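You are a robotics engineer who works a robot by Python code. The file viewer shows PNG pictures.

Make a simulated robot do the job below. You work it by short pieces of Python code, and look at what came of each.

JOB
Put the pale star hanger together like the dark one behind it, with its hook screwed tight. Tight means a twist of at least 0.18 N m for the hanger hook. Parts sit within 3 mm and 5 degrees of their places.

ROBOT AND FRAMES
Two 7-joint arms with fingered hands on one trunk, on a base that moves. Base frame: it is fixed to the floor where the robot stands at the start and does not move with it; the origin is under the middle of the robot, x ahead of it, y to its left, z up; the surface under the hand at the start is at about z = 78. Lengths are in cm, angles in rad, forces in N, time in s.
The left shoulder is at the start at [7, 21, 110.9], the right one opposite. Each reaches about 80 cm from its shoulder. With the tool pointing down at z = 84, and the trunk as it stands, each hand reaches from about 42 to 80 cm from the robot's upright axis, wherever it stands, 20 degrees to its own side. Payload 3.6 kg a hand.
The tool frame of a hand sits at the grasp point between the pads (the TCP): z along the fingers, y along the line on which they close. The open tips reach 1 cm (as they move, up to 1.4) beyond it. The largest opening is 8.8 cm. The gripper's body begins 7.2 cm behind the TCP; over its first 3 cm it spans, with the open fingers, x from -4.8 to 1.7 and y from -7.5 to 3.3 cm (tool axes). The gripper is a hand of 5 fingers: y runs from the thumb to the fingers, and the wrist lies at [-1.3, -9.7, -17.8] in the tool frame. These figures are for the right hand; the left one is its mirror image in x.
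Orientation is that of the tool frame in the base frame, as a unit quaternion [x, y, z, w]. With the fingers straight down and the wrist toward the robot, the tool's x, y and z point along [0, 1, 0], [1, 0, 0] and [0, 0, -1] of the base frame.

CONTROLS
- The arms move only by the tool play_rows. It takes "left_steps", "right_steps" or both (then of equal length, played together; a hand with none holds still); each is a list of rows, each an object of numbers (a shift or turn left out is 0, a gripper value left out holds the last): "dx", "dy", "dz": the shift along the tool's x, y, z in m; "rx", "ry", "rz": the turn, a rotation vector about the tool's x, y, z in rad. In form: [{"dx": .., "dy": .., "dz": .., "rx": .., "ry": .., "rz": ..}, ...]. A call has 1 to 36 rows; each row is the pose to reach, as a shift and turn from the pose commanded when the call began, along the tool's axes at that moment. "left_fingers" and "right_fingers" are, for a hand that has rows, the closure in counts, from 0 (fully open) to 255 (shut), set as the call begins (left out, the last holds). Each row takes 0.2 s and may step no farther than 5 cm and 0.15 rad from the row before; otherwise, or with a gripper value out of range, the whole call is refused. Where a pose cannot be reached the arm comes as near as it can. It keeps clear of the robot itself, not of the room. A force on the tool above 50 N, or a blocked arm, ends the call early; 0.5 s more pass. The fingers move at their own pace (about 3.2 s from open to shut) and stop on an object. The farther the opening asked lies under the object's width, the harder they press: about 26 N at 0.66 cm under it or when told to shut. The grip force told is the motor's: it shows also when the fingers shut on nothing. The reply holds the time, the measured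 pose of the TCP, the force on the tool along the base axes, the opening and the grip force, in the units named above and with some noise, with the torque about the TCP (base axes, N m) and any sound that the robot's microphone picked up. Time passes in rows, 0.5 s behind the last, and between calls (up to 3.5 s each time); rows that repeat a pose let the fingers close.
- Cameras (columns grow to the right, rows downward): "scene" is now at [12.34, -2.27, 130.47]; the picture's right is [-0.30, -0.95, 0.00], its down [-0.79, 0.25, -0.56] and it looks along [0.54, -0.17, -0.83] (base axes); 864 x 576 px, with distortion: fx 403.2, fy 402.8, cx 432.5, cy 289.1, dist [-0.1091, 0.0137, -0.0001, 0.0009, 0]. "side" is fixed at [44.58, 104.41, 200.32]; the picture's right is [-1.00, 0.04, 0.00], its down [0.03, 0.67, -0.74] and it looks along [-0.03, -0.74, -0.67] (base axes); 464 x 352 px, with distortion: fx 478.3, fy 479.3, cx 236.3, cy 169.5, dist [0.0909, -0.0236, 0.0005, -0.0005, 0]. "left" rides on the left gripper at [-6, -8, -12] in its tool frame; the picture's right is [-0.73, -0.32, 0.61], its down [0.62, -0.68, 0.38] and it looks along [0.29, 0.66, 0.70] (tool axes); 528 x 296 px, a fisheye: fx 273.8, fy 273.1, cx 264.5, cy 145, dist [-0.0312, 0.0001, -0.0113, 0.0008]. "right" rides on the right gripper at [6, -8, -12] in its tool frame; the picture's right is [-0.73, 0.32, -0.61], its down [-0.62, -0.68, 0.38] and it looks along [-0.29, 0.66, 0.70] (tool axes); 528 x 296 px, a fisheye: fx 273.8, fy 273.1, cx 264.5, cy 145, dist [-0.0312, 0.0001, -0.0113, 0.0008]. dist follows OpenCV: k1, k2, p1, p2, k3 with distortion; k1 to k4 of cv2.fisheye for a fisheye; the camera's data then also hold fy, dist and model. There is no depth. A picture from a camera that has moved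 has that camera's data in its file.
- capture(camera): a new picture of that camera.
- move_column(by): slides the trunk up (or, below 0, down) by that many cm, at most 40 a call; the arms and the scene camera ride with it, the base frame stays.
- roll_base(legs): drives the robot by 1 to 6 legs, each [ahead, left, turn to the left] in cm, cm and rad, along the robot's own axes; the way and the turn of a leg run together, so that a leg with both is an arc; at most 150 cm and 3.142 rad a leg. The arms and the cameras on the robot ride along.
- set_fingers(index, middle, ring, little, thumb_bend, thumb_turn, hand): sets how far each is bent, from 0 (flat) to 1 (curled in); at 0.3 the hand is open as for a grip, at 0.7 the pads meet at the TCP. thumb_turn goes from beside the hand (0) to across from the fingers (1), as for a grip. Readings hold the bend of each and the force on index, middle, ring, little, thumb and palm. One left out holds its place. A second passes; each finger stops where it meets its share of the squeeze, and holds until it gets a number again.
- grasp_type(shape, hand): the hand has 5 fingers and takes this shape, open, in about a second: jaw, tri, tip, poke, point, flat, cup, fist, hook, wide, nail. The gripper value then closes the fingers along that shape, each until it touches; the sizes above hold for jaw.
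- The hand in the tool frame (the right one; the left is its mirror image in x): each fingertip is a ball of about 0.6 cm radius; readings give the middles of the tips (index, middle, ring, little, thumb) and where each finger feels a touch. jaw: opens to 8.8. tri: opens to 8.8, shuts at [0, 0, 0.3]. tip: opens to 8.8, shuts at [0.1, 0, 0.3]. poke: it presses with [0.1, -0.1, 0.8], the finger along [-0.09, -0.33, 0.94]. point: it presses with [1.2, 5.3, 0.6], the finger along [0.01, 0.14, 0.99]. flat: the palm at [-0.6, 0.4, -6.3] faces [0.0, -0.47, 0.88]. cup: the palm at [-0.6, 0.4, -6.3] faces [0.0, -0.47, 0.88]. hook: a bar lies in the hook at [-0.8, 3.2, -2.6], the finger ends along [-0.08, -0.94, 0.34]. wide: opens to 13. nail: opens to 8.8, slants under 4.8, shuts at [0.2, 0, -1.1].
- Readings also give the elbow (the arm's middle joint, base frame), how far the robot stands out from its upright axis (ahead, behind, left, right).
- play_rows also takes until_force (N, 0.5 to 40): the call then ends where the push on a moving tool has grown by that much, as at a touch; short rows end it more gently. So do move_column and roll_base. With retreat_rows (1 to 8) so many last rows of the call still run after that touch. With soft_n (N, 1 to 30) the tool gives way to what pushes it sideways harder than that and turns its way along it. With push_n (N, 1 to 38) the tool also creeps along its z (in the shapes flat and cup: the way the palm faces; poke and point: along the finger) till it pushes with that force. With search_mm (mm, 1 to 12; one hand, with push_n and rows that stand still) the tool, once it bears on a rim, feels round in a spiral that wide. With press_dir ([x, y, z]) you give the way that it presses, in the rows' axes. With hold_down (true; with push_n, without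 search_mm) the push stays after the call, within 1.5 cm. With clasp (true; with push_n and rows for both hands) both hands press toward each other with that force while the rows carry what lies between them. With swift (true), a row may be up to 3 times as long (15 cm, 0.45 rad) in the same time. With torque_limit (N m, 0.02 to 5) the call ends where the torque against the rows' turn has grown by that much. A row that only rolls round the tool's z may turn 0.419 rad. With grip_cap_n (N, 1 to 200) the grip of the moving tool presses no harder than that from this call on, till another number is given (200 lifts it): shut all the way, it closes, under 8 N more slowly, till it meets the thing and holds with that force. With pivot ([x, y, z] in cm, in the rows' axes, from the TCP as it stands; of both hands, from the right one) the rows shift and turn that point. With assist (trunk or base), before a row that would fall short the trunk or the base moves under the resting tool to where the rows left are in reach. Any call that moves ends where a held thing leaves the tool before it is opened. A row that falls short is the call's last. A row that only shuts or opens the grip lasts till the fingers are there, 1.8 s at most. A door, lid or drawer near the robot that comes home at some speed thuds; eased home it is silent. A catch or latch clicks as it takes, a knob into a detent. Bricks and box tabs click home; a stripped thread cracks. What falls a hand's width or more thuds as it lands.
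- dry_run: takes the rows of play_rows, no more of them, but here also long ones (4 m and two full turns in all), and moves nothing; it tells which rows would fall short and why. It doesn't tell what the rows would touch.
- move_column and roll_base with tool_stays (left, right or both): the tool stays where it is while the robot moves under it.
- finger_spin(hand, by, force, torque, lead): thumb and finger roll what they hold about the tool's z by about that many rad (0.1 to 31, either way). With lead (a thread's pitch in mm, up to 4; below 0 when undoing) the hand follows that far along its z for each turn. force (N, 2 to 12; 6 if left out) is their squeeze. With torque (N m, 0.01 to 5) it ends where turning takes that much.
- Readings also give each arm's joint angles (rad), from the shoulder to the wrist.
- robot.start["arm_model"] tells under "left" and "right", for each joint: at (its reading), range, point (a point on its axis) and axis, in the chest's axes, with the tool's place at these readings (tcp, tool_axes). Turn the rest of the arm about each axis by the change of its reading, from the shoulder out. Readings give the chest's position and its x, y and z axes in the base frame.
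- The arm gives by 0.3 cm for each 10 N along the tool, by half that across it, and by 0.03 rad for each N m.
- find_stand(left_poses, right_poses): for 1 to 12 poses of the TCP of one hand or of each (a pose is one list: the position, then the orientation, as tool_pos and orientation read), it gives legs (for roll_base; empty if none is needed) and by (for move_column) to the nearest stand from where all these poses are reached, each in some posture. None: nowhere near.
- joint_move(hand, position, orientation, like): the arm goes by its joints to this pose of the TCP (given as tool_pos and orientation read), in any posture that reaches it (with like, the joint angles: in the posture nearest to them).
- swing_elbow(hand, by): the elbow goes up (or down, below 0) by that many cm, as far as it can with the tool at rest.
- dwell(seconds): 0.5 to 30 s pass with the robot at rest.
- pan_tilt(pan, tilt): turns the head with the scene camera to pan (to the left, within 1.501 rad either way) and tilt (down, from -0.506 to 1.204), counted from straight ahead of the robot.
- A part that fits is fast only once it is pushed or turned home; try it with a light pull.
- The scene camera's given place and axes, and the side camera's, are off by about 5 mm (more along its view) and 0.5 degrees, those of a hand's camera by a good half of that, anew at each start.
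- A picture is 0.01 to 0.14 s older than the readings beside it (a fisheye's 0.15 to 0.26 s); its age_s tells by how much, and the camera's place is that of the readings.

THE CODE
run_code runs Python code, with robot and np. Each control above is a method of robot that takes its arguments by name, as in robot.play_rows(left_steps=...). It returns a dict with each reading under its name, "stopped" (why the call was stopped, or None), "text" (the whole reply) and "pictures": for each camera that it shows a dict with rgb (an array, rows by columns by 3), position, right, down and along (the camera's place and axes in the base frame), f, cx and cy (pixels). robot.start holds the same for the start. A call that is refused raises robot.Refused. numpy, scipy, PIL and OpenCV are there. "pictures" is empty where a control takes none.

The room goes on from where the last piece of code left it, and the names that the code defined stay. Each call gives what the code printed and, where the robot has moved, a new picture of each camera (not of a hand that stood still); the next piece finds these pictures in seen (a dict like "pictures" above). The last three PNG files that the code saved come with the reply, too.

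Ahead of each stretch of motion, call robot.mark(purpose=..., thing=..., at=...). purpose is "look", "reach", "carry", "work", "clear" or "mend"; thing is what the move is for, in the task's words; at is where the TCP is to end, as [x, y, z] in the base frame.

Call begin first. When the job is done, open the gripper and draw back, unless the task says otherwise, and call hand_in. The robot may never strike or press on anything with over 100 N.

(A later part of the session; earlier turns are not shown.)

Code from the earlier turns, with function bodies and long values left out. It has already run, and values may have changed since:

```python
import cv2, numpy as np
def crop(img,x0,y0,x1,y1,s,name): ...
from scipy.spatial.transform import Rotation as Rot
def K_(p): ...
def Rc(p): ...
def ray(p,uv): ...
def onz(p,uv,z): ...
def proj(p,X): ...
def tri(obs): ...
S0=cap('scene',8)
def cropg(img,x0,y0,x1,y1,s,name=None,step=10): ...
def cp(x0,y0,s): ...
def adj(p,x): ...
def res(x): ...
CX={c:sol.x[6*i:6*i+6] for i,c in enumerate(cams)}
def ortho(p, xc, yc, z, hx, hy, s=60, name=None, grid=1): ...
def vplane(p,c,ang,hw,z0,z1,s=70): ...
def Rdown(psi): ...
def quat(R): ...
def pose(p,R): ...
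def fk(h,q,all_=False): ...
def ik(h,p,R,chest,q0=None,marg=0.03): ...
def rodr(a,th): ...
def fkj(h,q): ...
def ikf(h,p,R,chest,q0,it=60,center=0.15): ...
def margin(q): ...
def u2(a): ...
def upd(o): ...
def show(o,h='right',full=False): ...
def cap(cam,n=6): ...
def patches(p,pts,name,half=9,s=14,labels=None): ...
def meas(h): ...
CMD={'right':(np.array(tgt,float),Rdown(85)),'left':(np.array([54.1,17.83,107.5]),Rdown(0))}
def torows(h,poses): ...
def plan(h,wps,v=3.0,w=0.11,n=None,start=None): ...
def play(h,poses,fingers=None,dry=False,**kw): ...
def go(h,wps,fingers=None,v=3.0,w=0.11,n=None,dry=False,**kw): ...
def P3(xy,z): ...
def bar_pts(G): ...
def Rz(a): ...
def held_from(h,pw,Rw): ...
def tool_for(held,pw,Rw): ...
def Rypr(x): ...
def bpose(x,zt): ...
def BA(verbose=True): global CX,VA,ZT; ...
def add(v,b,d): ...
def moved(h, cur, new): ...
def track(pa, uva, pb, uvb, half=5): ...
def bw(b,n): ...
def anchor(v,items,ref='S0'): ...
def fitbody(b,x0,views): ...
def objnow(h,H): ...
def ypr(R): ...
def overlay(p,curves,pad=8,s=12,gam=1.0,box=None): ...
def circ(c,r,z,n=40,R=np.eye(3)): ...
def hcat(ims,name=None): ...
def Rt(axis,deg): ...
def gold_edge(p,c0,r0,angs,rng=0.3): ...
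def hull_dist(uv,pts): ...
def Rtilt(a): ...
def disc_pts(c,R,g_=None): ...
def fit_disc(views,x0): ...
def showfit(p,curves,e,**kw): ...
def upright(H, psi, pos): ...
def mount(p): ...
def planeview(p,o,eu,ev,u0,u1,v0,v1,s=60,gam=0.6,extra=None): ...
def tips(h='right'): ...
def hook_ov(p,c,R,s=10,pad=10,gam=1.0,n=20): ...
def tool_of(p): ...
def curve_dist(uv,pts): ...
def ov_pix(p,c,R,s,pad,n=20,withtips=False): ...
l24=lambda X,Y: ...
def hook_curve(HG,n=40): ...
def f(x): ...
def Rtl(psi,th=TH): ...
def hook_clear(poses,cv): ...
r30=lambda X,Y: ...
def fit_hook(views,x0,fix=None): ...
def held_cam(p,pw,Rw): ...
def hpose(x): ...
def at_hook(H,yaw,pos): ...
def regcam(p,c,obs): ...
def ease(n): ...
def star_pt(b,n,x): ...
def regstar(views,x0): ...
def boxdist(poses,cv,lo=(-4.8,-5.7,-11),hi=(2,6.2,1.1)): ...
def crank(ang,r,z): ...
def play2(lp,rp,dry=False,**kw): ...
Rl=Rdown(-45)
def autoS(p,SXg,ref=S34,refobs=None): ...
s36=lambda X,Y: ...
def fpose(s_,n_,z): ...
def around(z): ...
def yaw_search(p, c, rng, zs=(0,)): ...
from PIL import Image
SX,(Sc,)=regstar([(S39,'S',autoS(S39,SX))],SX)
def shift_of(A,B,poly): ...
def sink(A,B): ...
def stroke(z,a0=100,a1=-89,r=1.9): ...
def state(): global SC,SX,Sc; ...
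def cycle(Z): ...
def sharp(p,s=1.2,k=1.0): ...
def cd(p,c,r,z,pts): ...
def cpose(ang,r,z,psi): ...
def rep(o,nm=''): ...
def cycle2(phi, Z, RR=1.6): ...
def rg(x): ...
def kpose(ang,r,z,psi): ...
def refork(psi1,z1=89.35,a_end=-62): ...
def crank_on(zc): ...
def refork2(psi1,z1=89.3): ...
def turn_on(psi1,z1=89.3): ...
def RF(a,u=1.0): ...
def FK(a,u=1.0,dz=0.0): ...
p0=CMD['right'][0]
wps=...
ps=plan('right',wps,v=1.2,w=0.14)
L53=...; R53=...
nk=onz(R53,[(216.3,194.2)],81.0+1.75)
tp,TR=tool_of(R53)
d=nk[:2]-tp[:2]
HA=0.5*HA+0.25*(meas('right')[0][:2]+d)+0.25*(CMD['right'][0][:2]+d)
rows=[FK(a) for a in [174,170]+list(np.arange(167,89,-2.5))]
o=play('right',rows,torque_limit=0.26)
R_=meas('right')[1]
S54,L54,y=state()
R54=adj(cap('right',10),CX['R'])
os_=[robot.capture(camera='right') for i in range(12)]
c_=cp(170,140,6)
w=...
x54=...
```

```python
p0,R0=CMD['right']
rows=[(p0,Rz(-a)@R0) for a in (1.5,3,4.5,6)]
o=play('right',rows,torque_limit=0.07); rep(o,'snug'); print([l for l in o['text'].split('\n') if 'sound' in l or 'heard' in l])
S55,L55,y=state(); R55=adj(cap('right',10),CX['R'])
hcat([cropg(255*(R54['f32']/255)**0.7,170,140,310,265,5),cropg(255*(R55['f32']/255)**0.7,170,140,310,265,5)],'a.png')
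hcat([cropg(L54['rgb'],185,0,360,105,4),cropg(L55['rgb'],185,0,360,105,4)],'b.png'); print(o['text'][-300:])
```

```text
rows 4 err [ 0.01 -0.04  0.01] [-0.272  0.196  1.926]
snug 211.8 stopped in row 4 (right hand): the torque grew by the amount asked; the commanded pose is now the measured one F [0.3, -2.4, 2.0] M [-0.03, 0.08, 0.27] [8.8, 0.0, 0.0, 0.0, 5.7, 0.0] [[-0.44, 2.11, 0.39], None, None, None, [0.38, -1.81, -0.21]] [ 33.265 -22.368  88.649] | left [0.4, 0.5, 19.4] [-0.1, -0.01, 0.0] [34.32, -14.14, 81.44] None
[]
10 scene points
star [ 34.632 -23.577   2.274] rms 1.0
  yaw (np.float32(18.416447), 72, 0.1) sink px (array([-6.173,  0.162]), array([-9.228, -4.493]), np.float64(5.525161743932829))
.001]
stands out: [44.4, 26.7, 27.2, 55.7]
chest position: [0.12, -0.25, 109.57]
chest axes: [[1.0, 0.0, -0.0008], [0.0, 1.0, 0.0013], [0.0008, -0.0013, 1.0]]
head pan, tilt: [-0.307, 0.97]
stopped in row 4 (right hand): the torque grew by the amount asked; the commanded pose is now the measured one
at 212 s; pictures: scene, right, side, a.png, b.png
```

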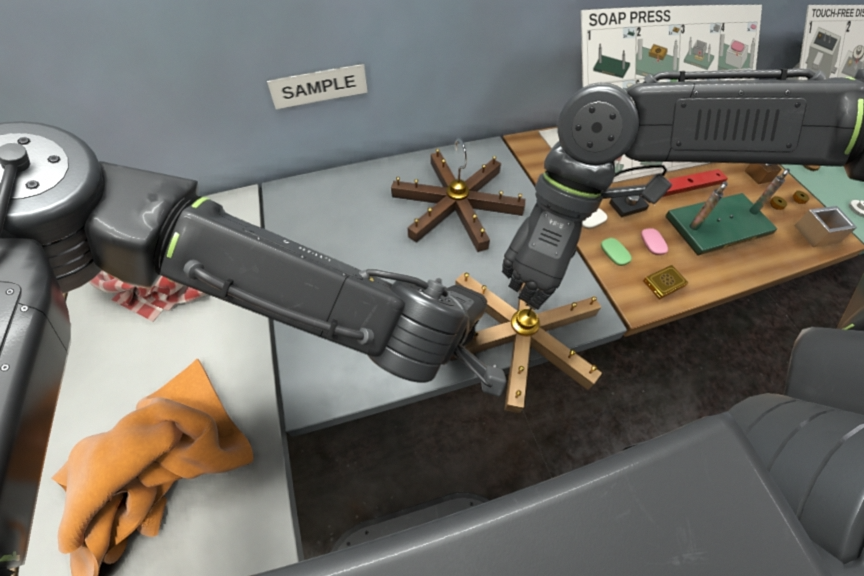

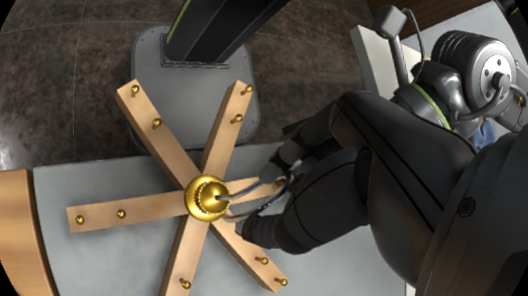

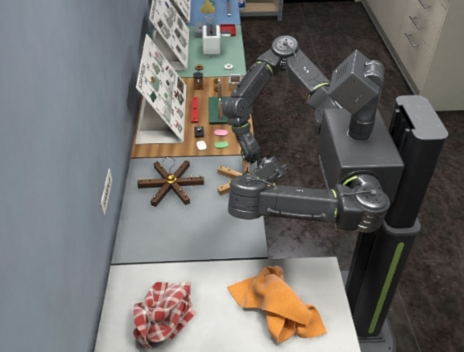

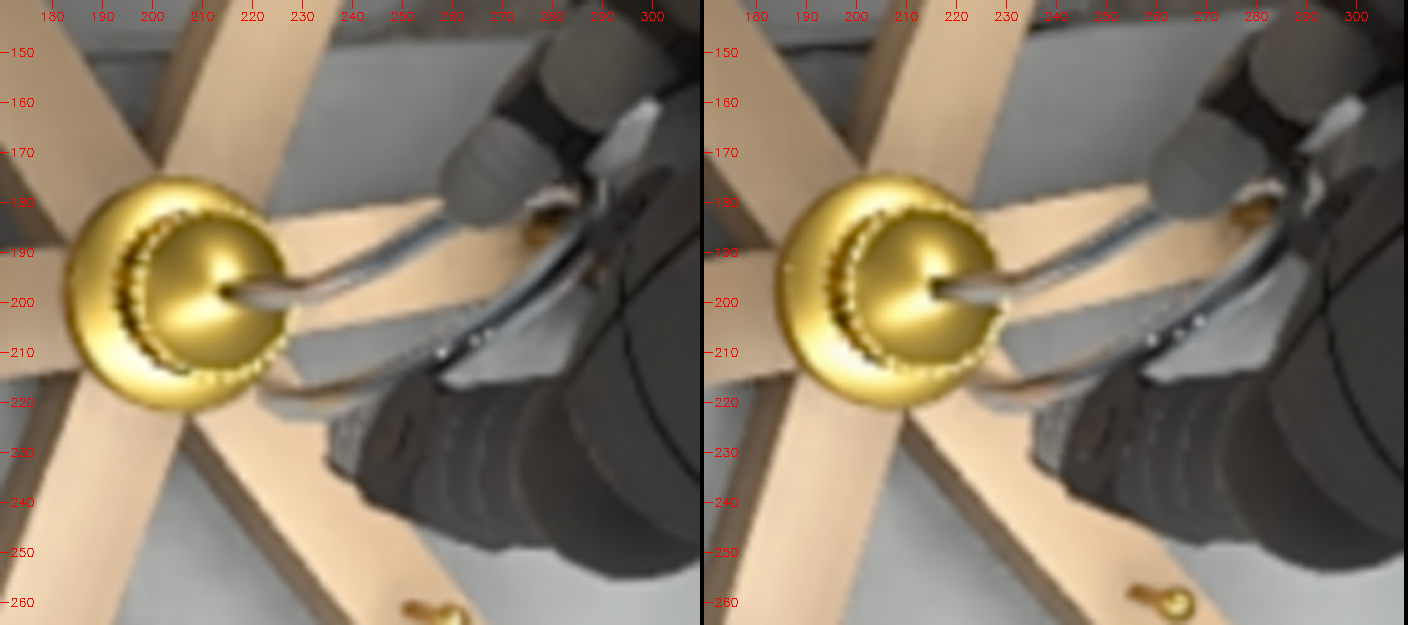

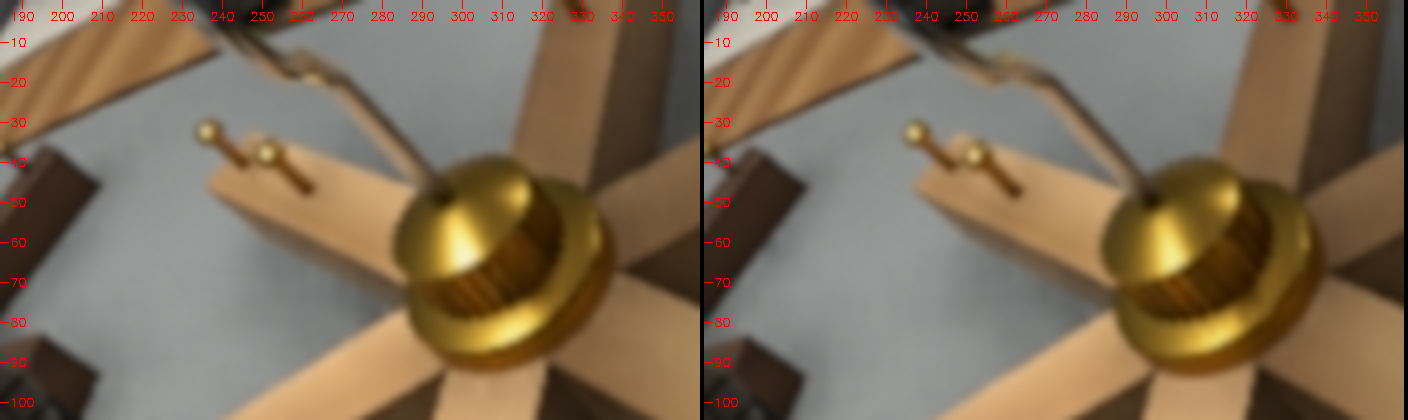

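```python
p0,R0=CMD['right']; l0=meas('left')[0]; CMD['left']=(l0.copy(),Rl)
ang=[7,15,21,23,23,23,21,16,10]; up=[0,0,0.1,0.8,2.2,3.8,5.3,6.6,7.6]; away=[0,0,0,0,0,0,0.2,0.9,2.0]
rp=[(p0+[0.08*min(i,2)/2,0.1*min(i,2)/2-w_,z],Rz(a)@R0) for i,(a,z,w_) in enumerate(zip(ang,up,away))]
lp=[(l0+[0,yy,z],Rl) for yy,z in [(0,0),(0,0),(0,0),(0,0),(0,0.4),(0,1.2),(0,2.6),(0.2,4.2),(1.0,5.8)]]
rp2=plan('right',[([38,-31,101],RF(122,0.6)),([43,-39,103],RF(92,0))],v=1.8,w=0.12,start=rp[-1],n=14)
lp2=plan('left',[([37,-5,94],Rl),([43,8,101],Rl)],v=2.2,start=lp[-1],n=len(rp2))
print(len(rp2),len(lp2))
o=robot.dry_run(left_steps=torows('left',lp+lp2),right_steps=torows('right',rp+rp2)); print(o['text'])
if 'every row is in reach' in o['text'] and len(rp2)==len(lp2):
    robot.mark(purpose='clear',thing='star hanger',at=[43,-39,103])
    o=upd(robot.play_rows(left_steps=torows('left',lp),right_steps=torows('right',rp))); CMD['left']=lp[-1]; CMD['right']=rp[-1]; rep(o,'lift')
    if not o['stopped'] and max(o['right_finger forces'])<0.5:
        o=upd(robot.play_rows(left_steps=torows('left',lp2),right_steps=torows('right',rp2),left_fingers=0,right_fingers=0)); CMD['left']=lp2[-1]; CMD['right']=rp2[-1]; rep(o,'back'); print(o['left_width'],o['right_width'])
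S56=adj(cap('scene',12),CX['S'])
SX,(Sc,)=regstar([(S56,'S',autoS(S56,SX))],SX)
print(yaw_search(Sc,P3(SX,81.0),range(0,360,2),(-0.3,-0.2,-0.1,0,0.1,0.2)))
hcat([cropg(S56['rgb'],435,240,610,425,4),cropg(S56['rgb'],380,125,535,260,5)],'a.png');
```

```text
14 14
right hand would fall short: row 12, 13, 14, 15, 16, 17, 18, 19, 20, 21, 22, 23 (row 12: joint 3, 6 at its end (1 is at the shoulder); short by 0.5 cm and 0.017 rad; another posture of the arm reaches the last pose; with assist the robot looks for a place from which the rows are in reach)
left fingertips at the last pose, as now bent (base frame): [[43.3, 7.6, 99.9], [43.2, 8.8, 104.1], [43.9, 10.0, 104.9], [44.6, 10.8, 105.4], [42.3, 8.7, 100.0]]
right fingertips at the last pose, as now bent (base frame): [[42.9, -37.1, 102.7], [43.6, -39.3, 106.9], [45.0, -39.4, 107.6], [45.9, -39.5, 108.2], [43.0, -40.7, 102.7]]
10 scene points
star [ 34.631 -23.577   2.273] rms 1.0
(np.float32(18.426704), 68, 0.2)
at 212 s; pictures: scene, side, a.png
```

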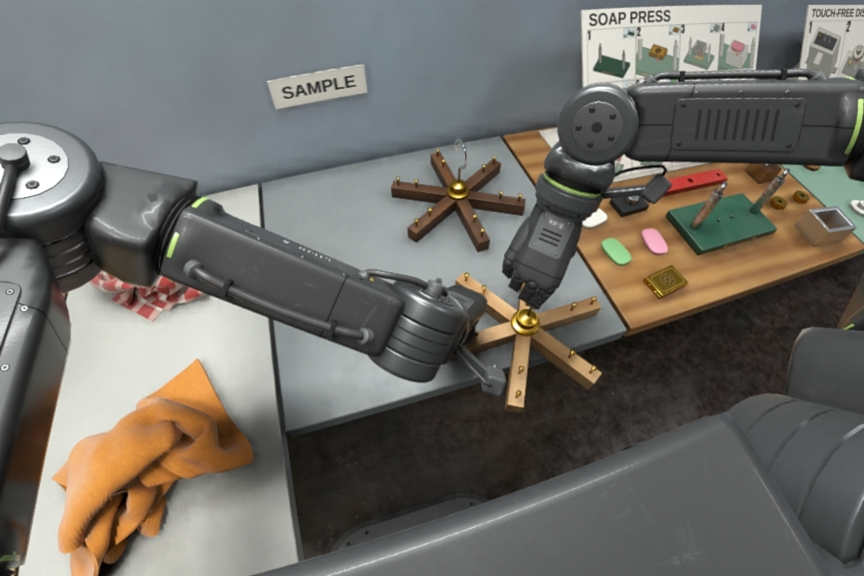

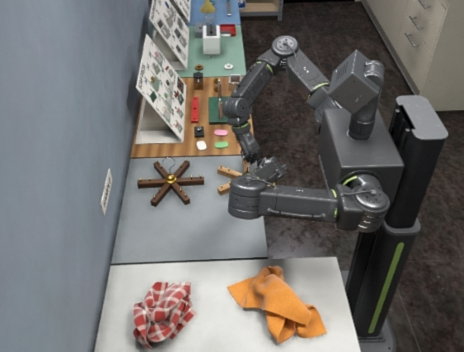

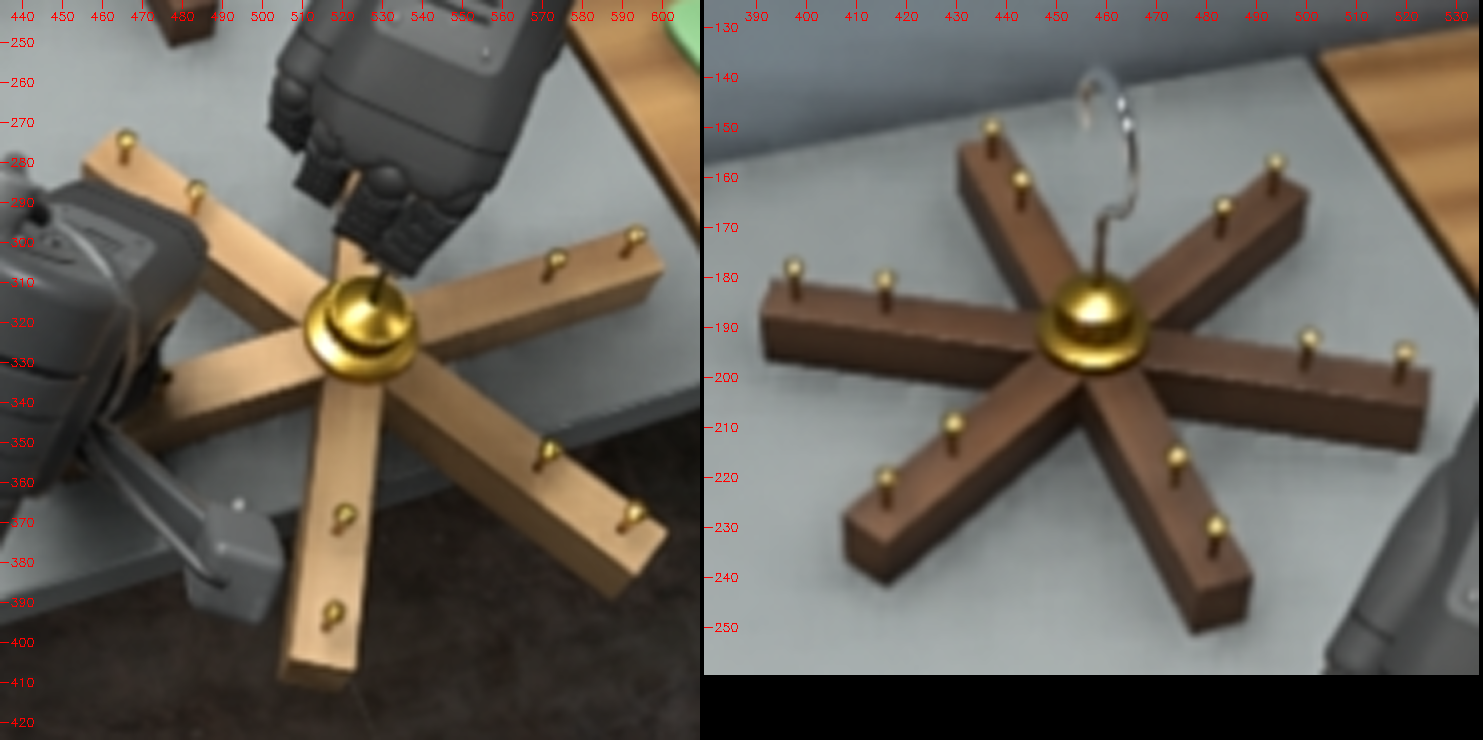

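```python
up=[0,0,0.1,0.8,2.2,3.7,5.0,5.9,6.4]; ang=[7,15,21,23,23,23,20,13,5]
rp=[(p0+[0.08*min(i,2)/2,0.1*min(i,2)/2-w_,z],Rz(a)@R0) for i,(a,z,w_) in enumerate(zip(ang,up,away))]
rp2=plan('right',[([36.5,-31,96.5],RF(118,1.3)),([40,-40,97],RF(92,1.6))],v=1.8,w=0.12,start=rp[-1],n=14)
lp2=plan('left',[([37,-5,94],Rl),([43,8,99],Rl)],v=2.2,start=lp[-1],n=len(rp2))
o=robot.dry_run(left_steps=torows('left',lp+lp2),right_steps=torows('right',rp+rp2)); print(o['text'])
if 'every row is in reach' in o['text'] and len(rp2)==len(lp2):
    robot.mark(purpose='clear',thing='star hanger',at=[40,-40,97])
    o=play2(lp,rp); rep(o,'lift')
    if not o['stopped'] and max(o['right_finger forces'])<0.5:
        R57=adj(cap('right',10),CX['R']); L57=cap('left',10)
        o=play2(lp2,rp2,left_fingers=0,right_fingers=0); rep(o,'back'); print(o['left_width'],o['right_width'])
    S58=adj(cap('scene',12),CX['S']); R58=adj(cap('right',12),CX['R'])
    SX,(Sc,)=regstar([(S58,'S',autoS(S58,SX))],SX)
    print(yaw_search(Sc,P3(SX,81.0),range(0,360,2),(-0.3,-0.2,-0.1,0,0.1,0.2)))
    hcat([cropg(S58['rgb'],435,240,610,425,4),cropg(S58['rgb'],380,125,535,260,5)],'a.png')
    Image.fromarray(R58['rgb']).resize((1320,740),Image.BICUBIC).save('b.png')
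    Image.fromarray(S0['rgb']).save('c.png')
```

```text
right hand would fall short: row 16, 17, 18, 19, 20, 21, 22, 23 (row 16: joint 3, 6 at its end (1 is at the shoulder); short by 0.8 cm and 0.035 rad; another posture of the arm reaches the last pose; with assist the robot looks for a place from which the rows are in reach)
left fingertips at the last pose, as now bent (base frame): [[43.3, 7.6, 97.9], [43.2, 8.8, 102.1], [43.9, 10.0, 102.9], [44.6, 10.8, 103.4], [42.3, 8.7, 98.0]]
right fingertips at the last pose, as now bent (base frame): [[39.9, -38.3, 96.0], [40.2, -38.7, 100.8], [41.6, -38.6, 101.6], [42.4, -38.4, 102.3], [40.0, -41.7, 97.4]]
at 212 s; pictures: scene, side
```

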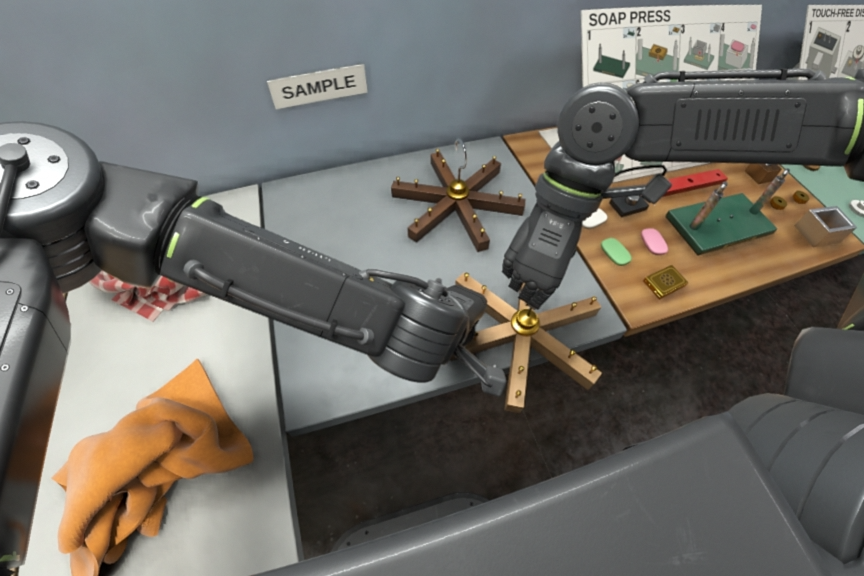

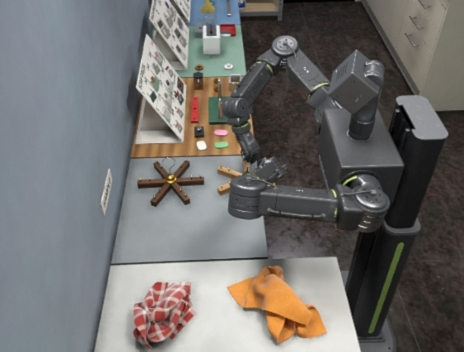

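```python
for mid,end in [(([36,-31,96.5],RF(112,0.4)),([38,-39,97],RF(75,-1.0))),(([36,-31,96.5],RF(112,0.4)),([38,-39,97],RF(70,-0.5))),(([37,-31,96.5],RF(112,0.3)),([41,-39,97],RF(70,-1.4)))]:
    rp2=plan('right',[mid,end],v=1.8,w=0.12,start=rp[-1],n=14)
    o=robot.dry_run(left_steps=torows('left',lp+lp2+[lp2[-1]]*(len(rp2)-14)),right_steps=torows('right',rp+rp2)); print(len(rp2),o['text'].split('\n')[0])
    if 'every row' in o['text']: break
```

```text
14 right hand would fall short: row 15, 16, 17, 18, 19, 20, 21, 22, 23 (row 15: joint 3, 6 at its end (1 is at the shoulder); short by 0.7 cm and 0.052 rad; another posture of the arm reaches the last pose; with assist the robot looks for a place from which the rows are in reach)
14 right hand would fall short: row 15, 16, 17, 18, 19, 20, 21, 22, 23 (row 15: joint 3, 6 at its end (1 is at the shoulder); short by 0.8 cm and 0.052 rad; another posture of the arm reaches the last pose; with assist the robot looks for a place from which the rows are in reach)
14 right hand would fall short: row 16, 17 (row 16: joint 3, 6 at its end (1 is at the shoulder); short by 0.8 cm and 0.052 rad; another posture of the arm reaches the last pose; with assist the robot looks for a place from which the rows are in reach)
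at 212 s; pictures: scene, side
```

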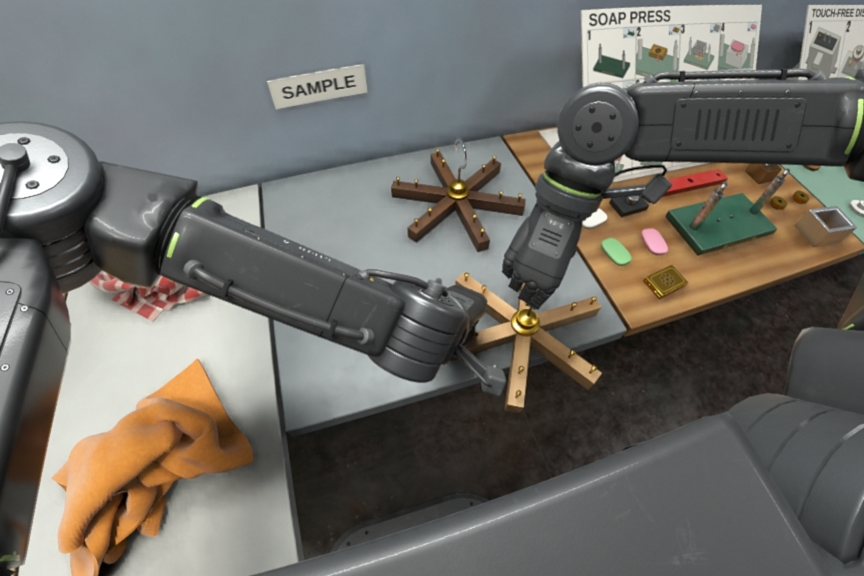

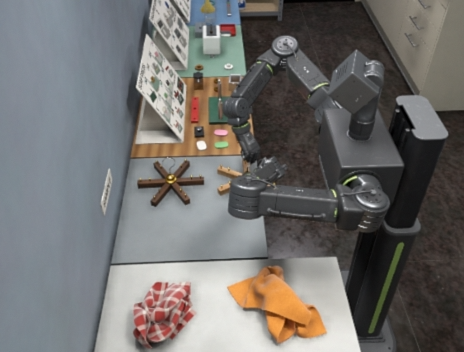

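```python
def RG_(a,tx,ty): return Rdown(a)@Rot.from_rotvec(np.radians([tx,ty,0])).as_matrix()
rp2=plan('right',[([38.5,-30.5,96.6],RG_(112,4,-15)),([44,-38,98],RG_(80,-15,-24))],v=1.8,w=0.12,start=rp[-1],n=14)
lp2=plan('left',[([37,-5,94],Rl),([43,8,99],Rl)],v=2.2,start=lp[-1],n=len(rp2))
o=robot.dry_run(left_steps=torows('left',lp+lp2),right_steps=torows('right',rp+rp2)); print(o['text'])
if 'every row is in reach' in o['text'] and len(rp2)==len(lp2):
    robot.mark(purpose='clear',thing='star hanger',at=[44,-38,98])
    o=play2(lp,rp); rep(o,'lift')
    if not o['stopped'] and max(o['right_finger forces'])<0.5:
        R57=adj(cap('right',10),CX['R']); L57=cap('left',10)
        o=play2(lp2,rp2,left_fingers=0,right_fingers=0); rep(o,'back'); print(o['left_width'],o['right_width'])
    S58=adj(cap('scene',12),CX['S']); R58=adj(cap('right',12),CX['R'])
    SX,(Sc,)=regstar([(S58,'S',autoS(S58,SX))],SX)
    print(yaw_search(Sc,P3(SX,81.0),range(0,360,2),(-0.3,-0.2,-0.1,0,0.1,0.2)))
    hcat([cropg(S58['rgb'],435,240,610,425,4),cropg(S58['rgb'],380,125,535,260,5)],'a.png')
    Image.fromarray(R58['rgb']).resize((1320,740),Image.BICUBIC).save('b.png')
    Image.fromarray(S0['rgb']).save('c.png')
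```

```text
every row is in reach
left fingertips at the last pose, as now bent (base frame): [[43.3, 7.6, 97.9], [43.2, 8.8, 102.1], [43.9, 10.0, 102.9], [44.6, 10.8, 103.4], [42.3, 8.7, 98.0]]
right fingertips at the last pose, as now bent (base frame): [[44.3, -36.1, 98.2], [42.8, -39.1, 101.6], [43.7, -39.7, 102.8], [44.2, -40.1, 103.6], [43.8, -39.6, 97.3]]
left err [-0.28  0.12 -0.76]
right err [ 0.07  0.22 -0.07]
lift 214.2 None F [-0.1, 0.3, 0.0] M [-0.03, -0.02, 0.0] [0.1, 0.0, 0.1, 0.0, 0.1, 0.0] None [ 33.377 -24.183  94.796] | left [-0.4, -0.5, -0.3] [0.01, 0.0, -0.02] [34.04, -13.02, 86.48] None
left err [-0.13  0.05 -0.76]
right err [-0.09  0.   -0.03]
back 217.7 None F [0.7, -0.6, 0.0] M [-0.02, -0.01, 0.01] [0.0, 0.0, 0.0, 0.0, 0.1, 0.0] None [ 44.661 -33.232  99.085] | left [0.4, 0.3, -0.1] [-0.01, 0.0, 0.04] [42.87, 8.05, 98.24] None
8.08 8.79
11 scene points
star [ 34.615 -23.594   2.235] rms 0.98
(np.float32(42.646004), 298, 0)
at 220 s; pictures: scene, right, left, side, a.png, b.png, c.png
```

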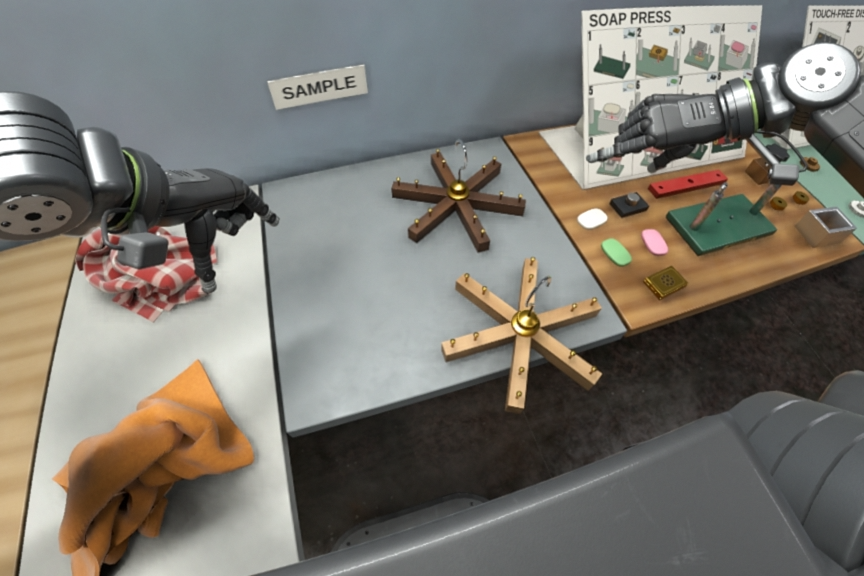

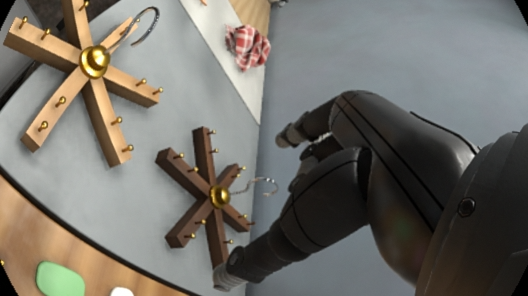

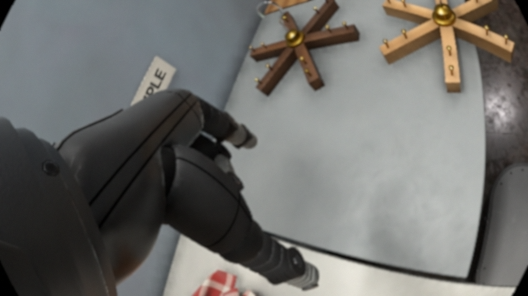

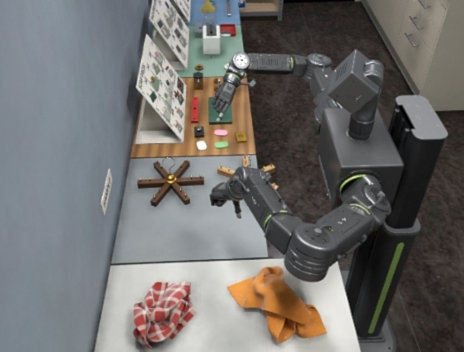

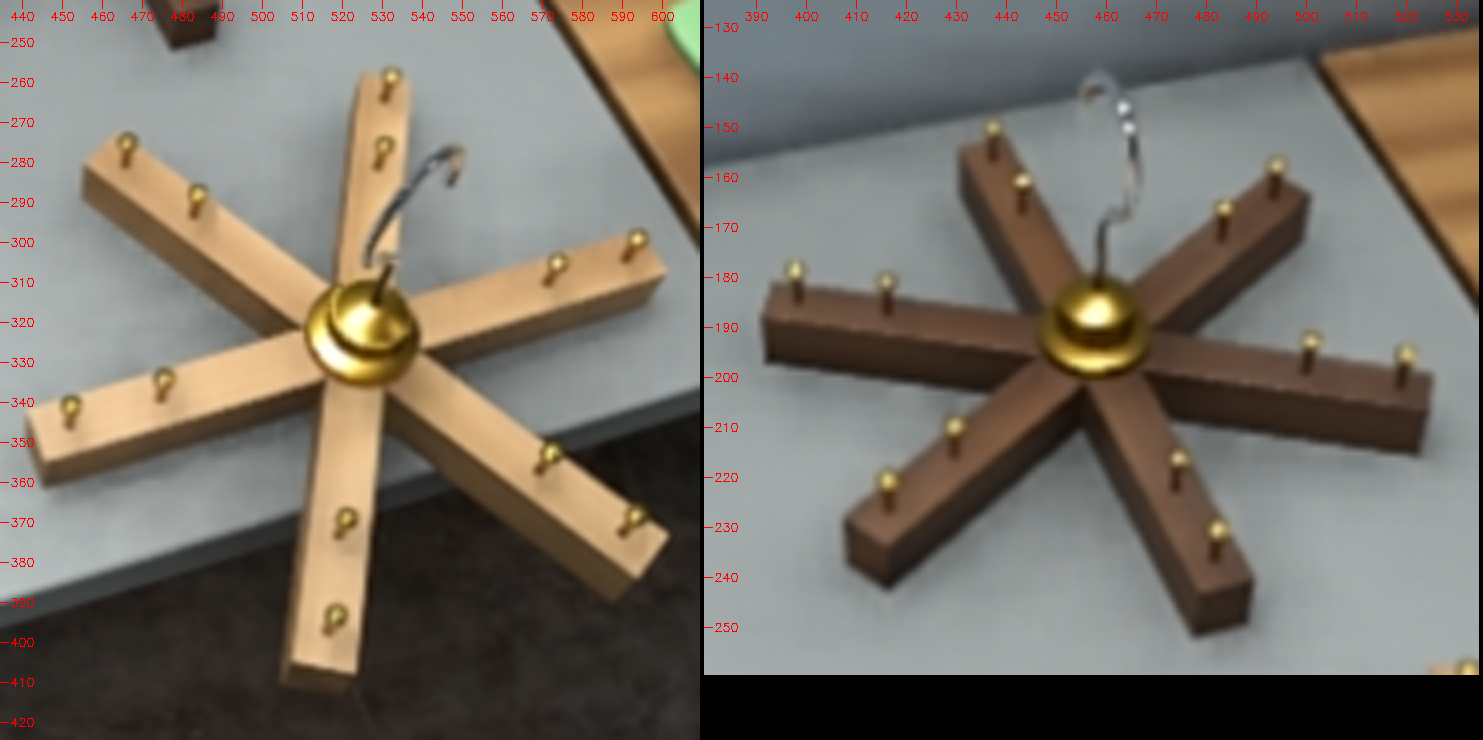

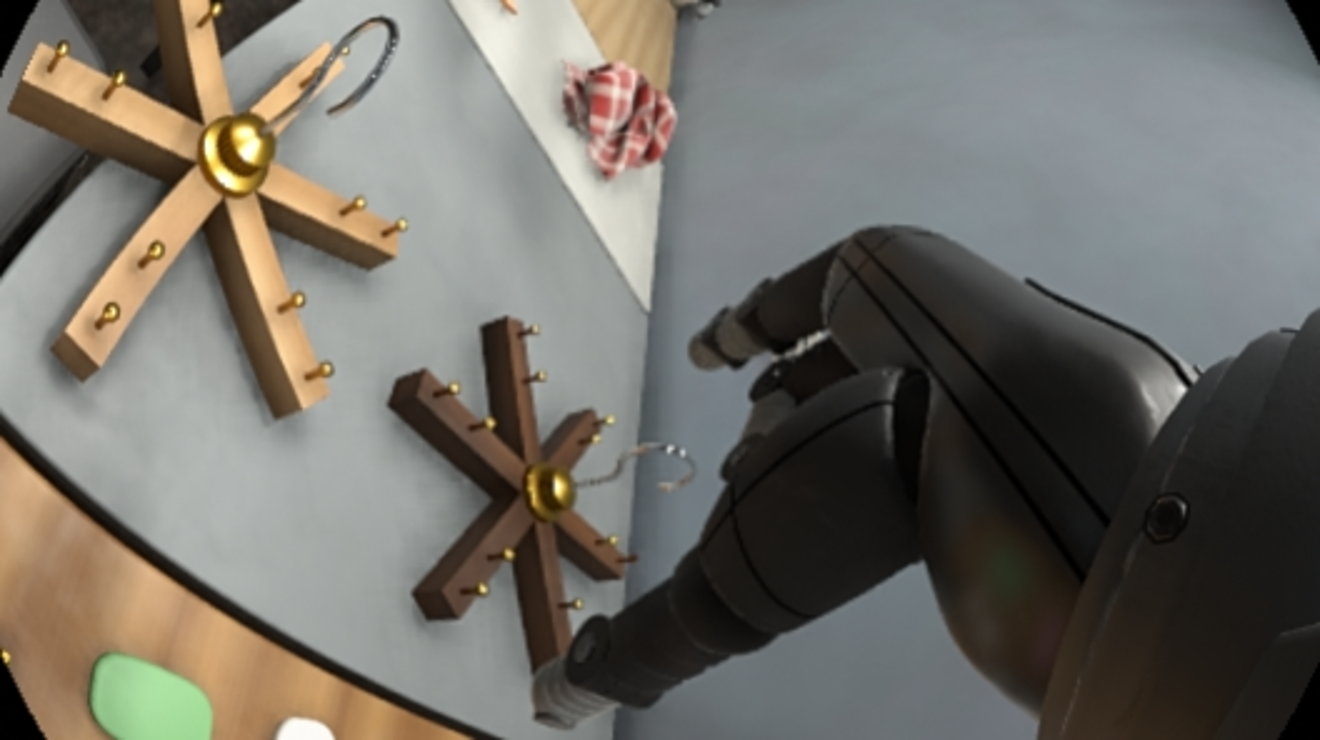

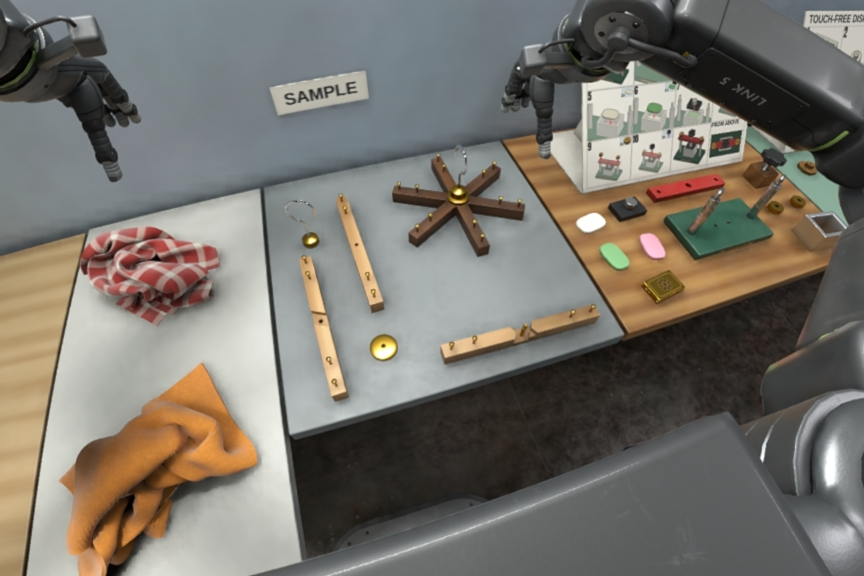

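Request:
hand_in()

```text
Handed in.
```

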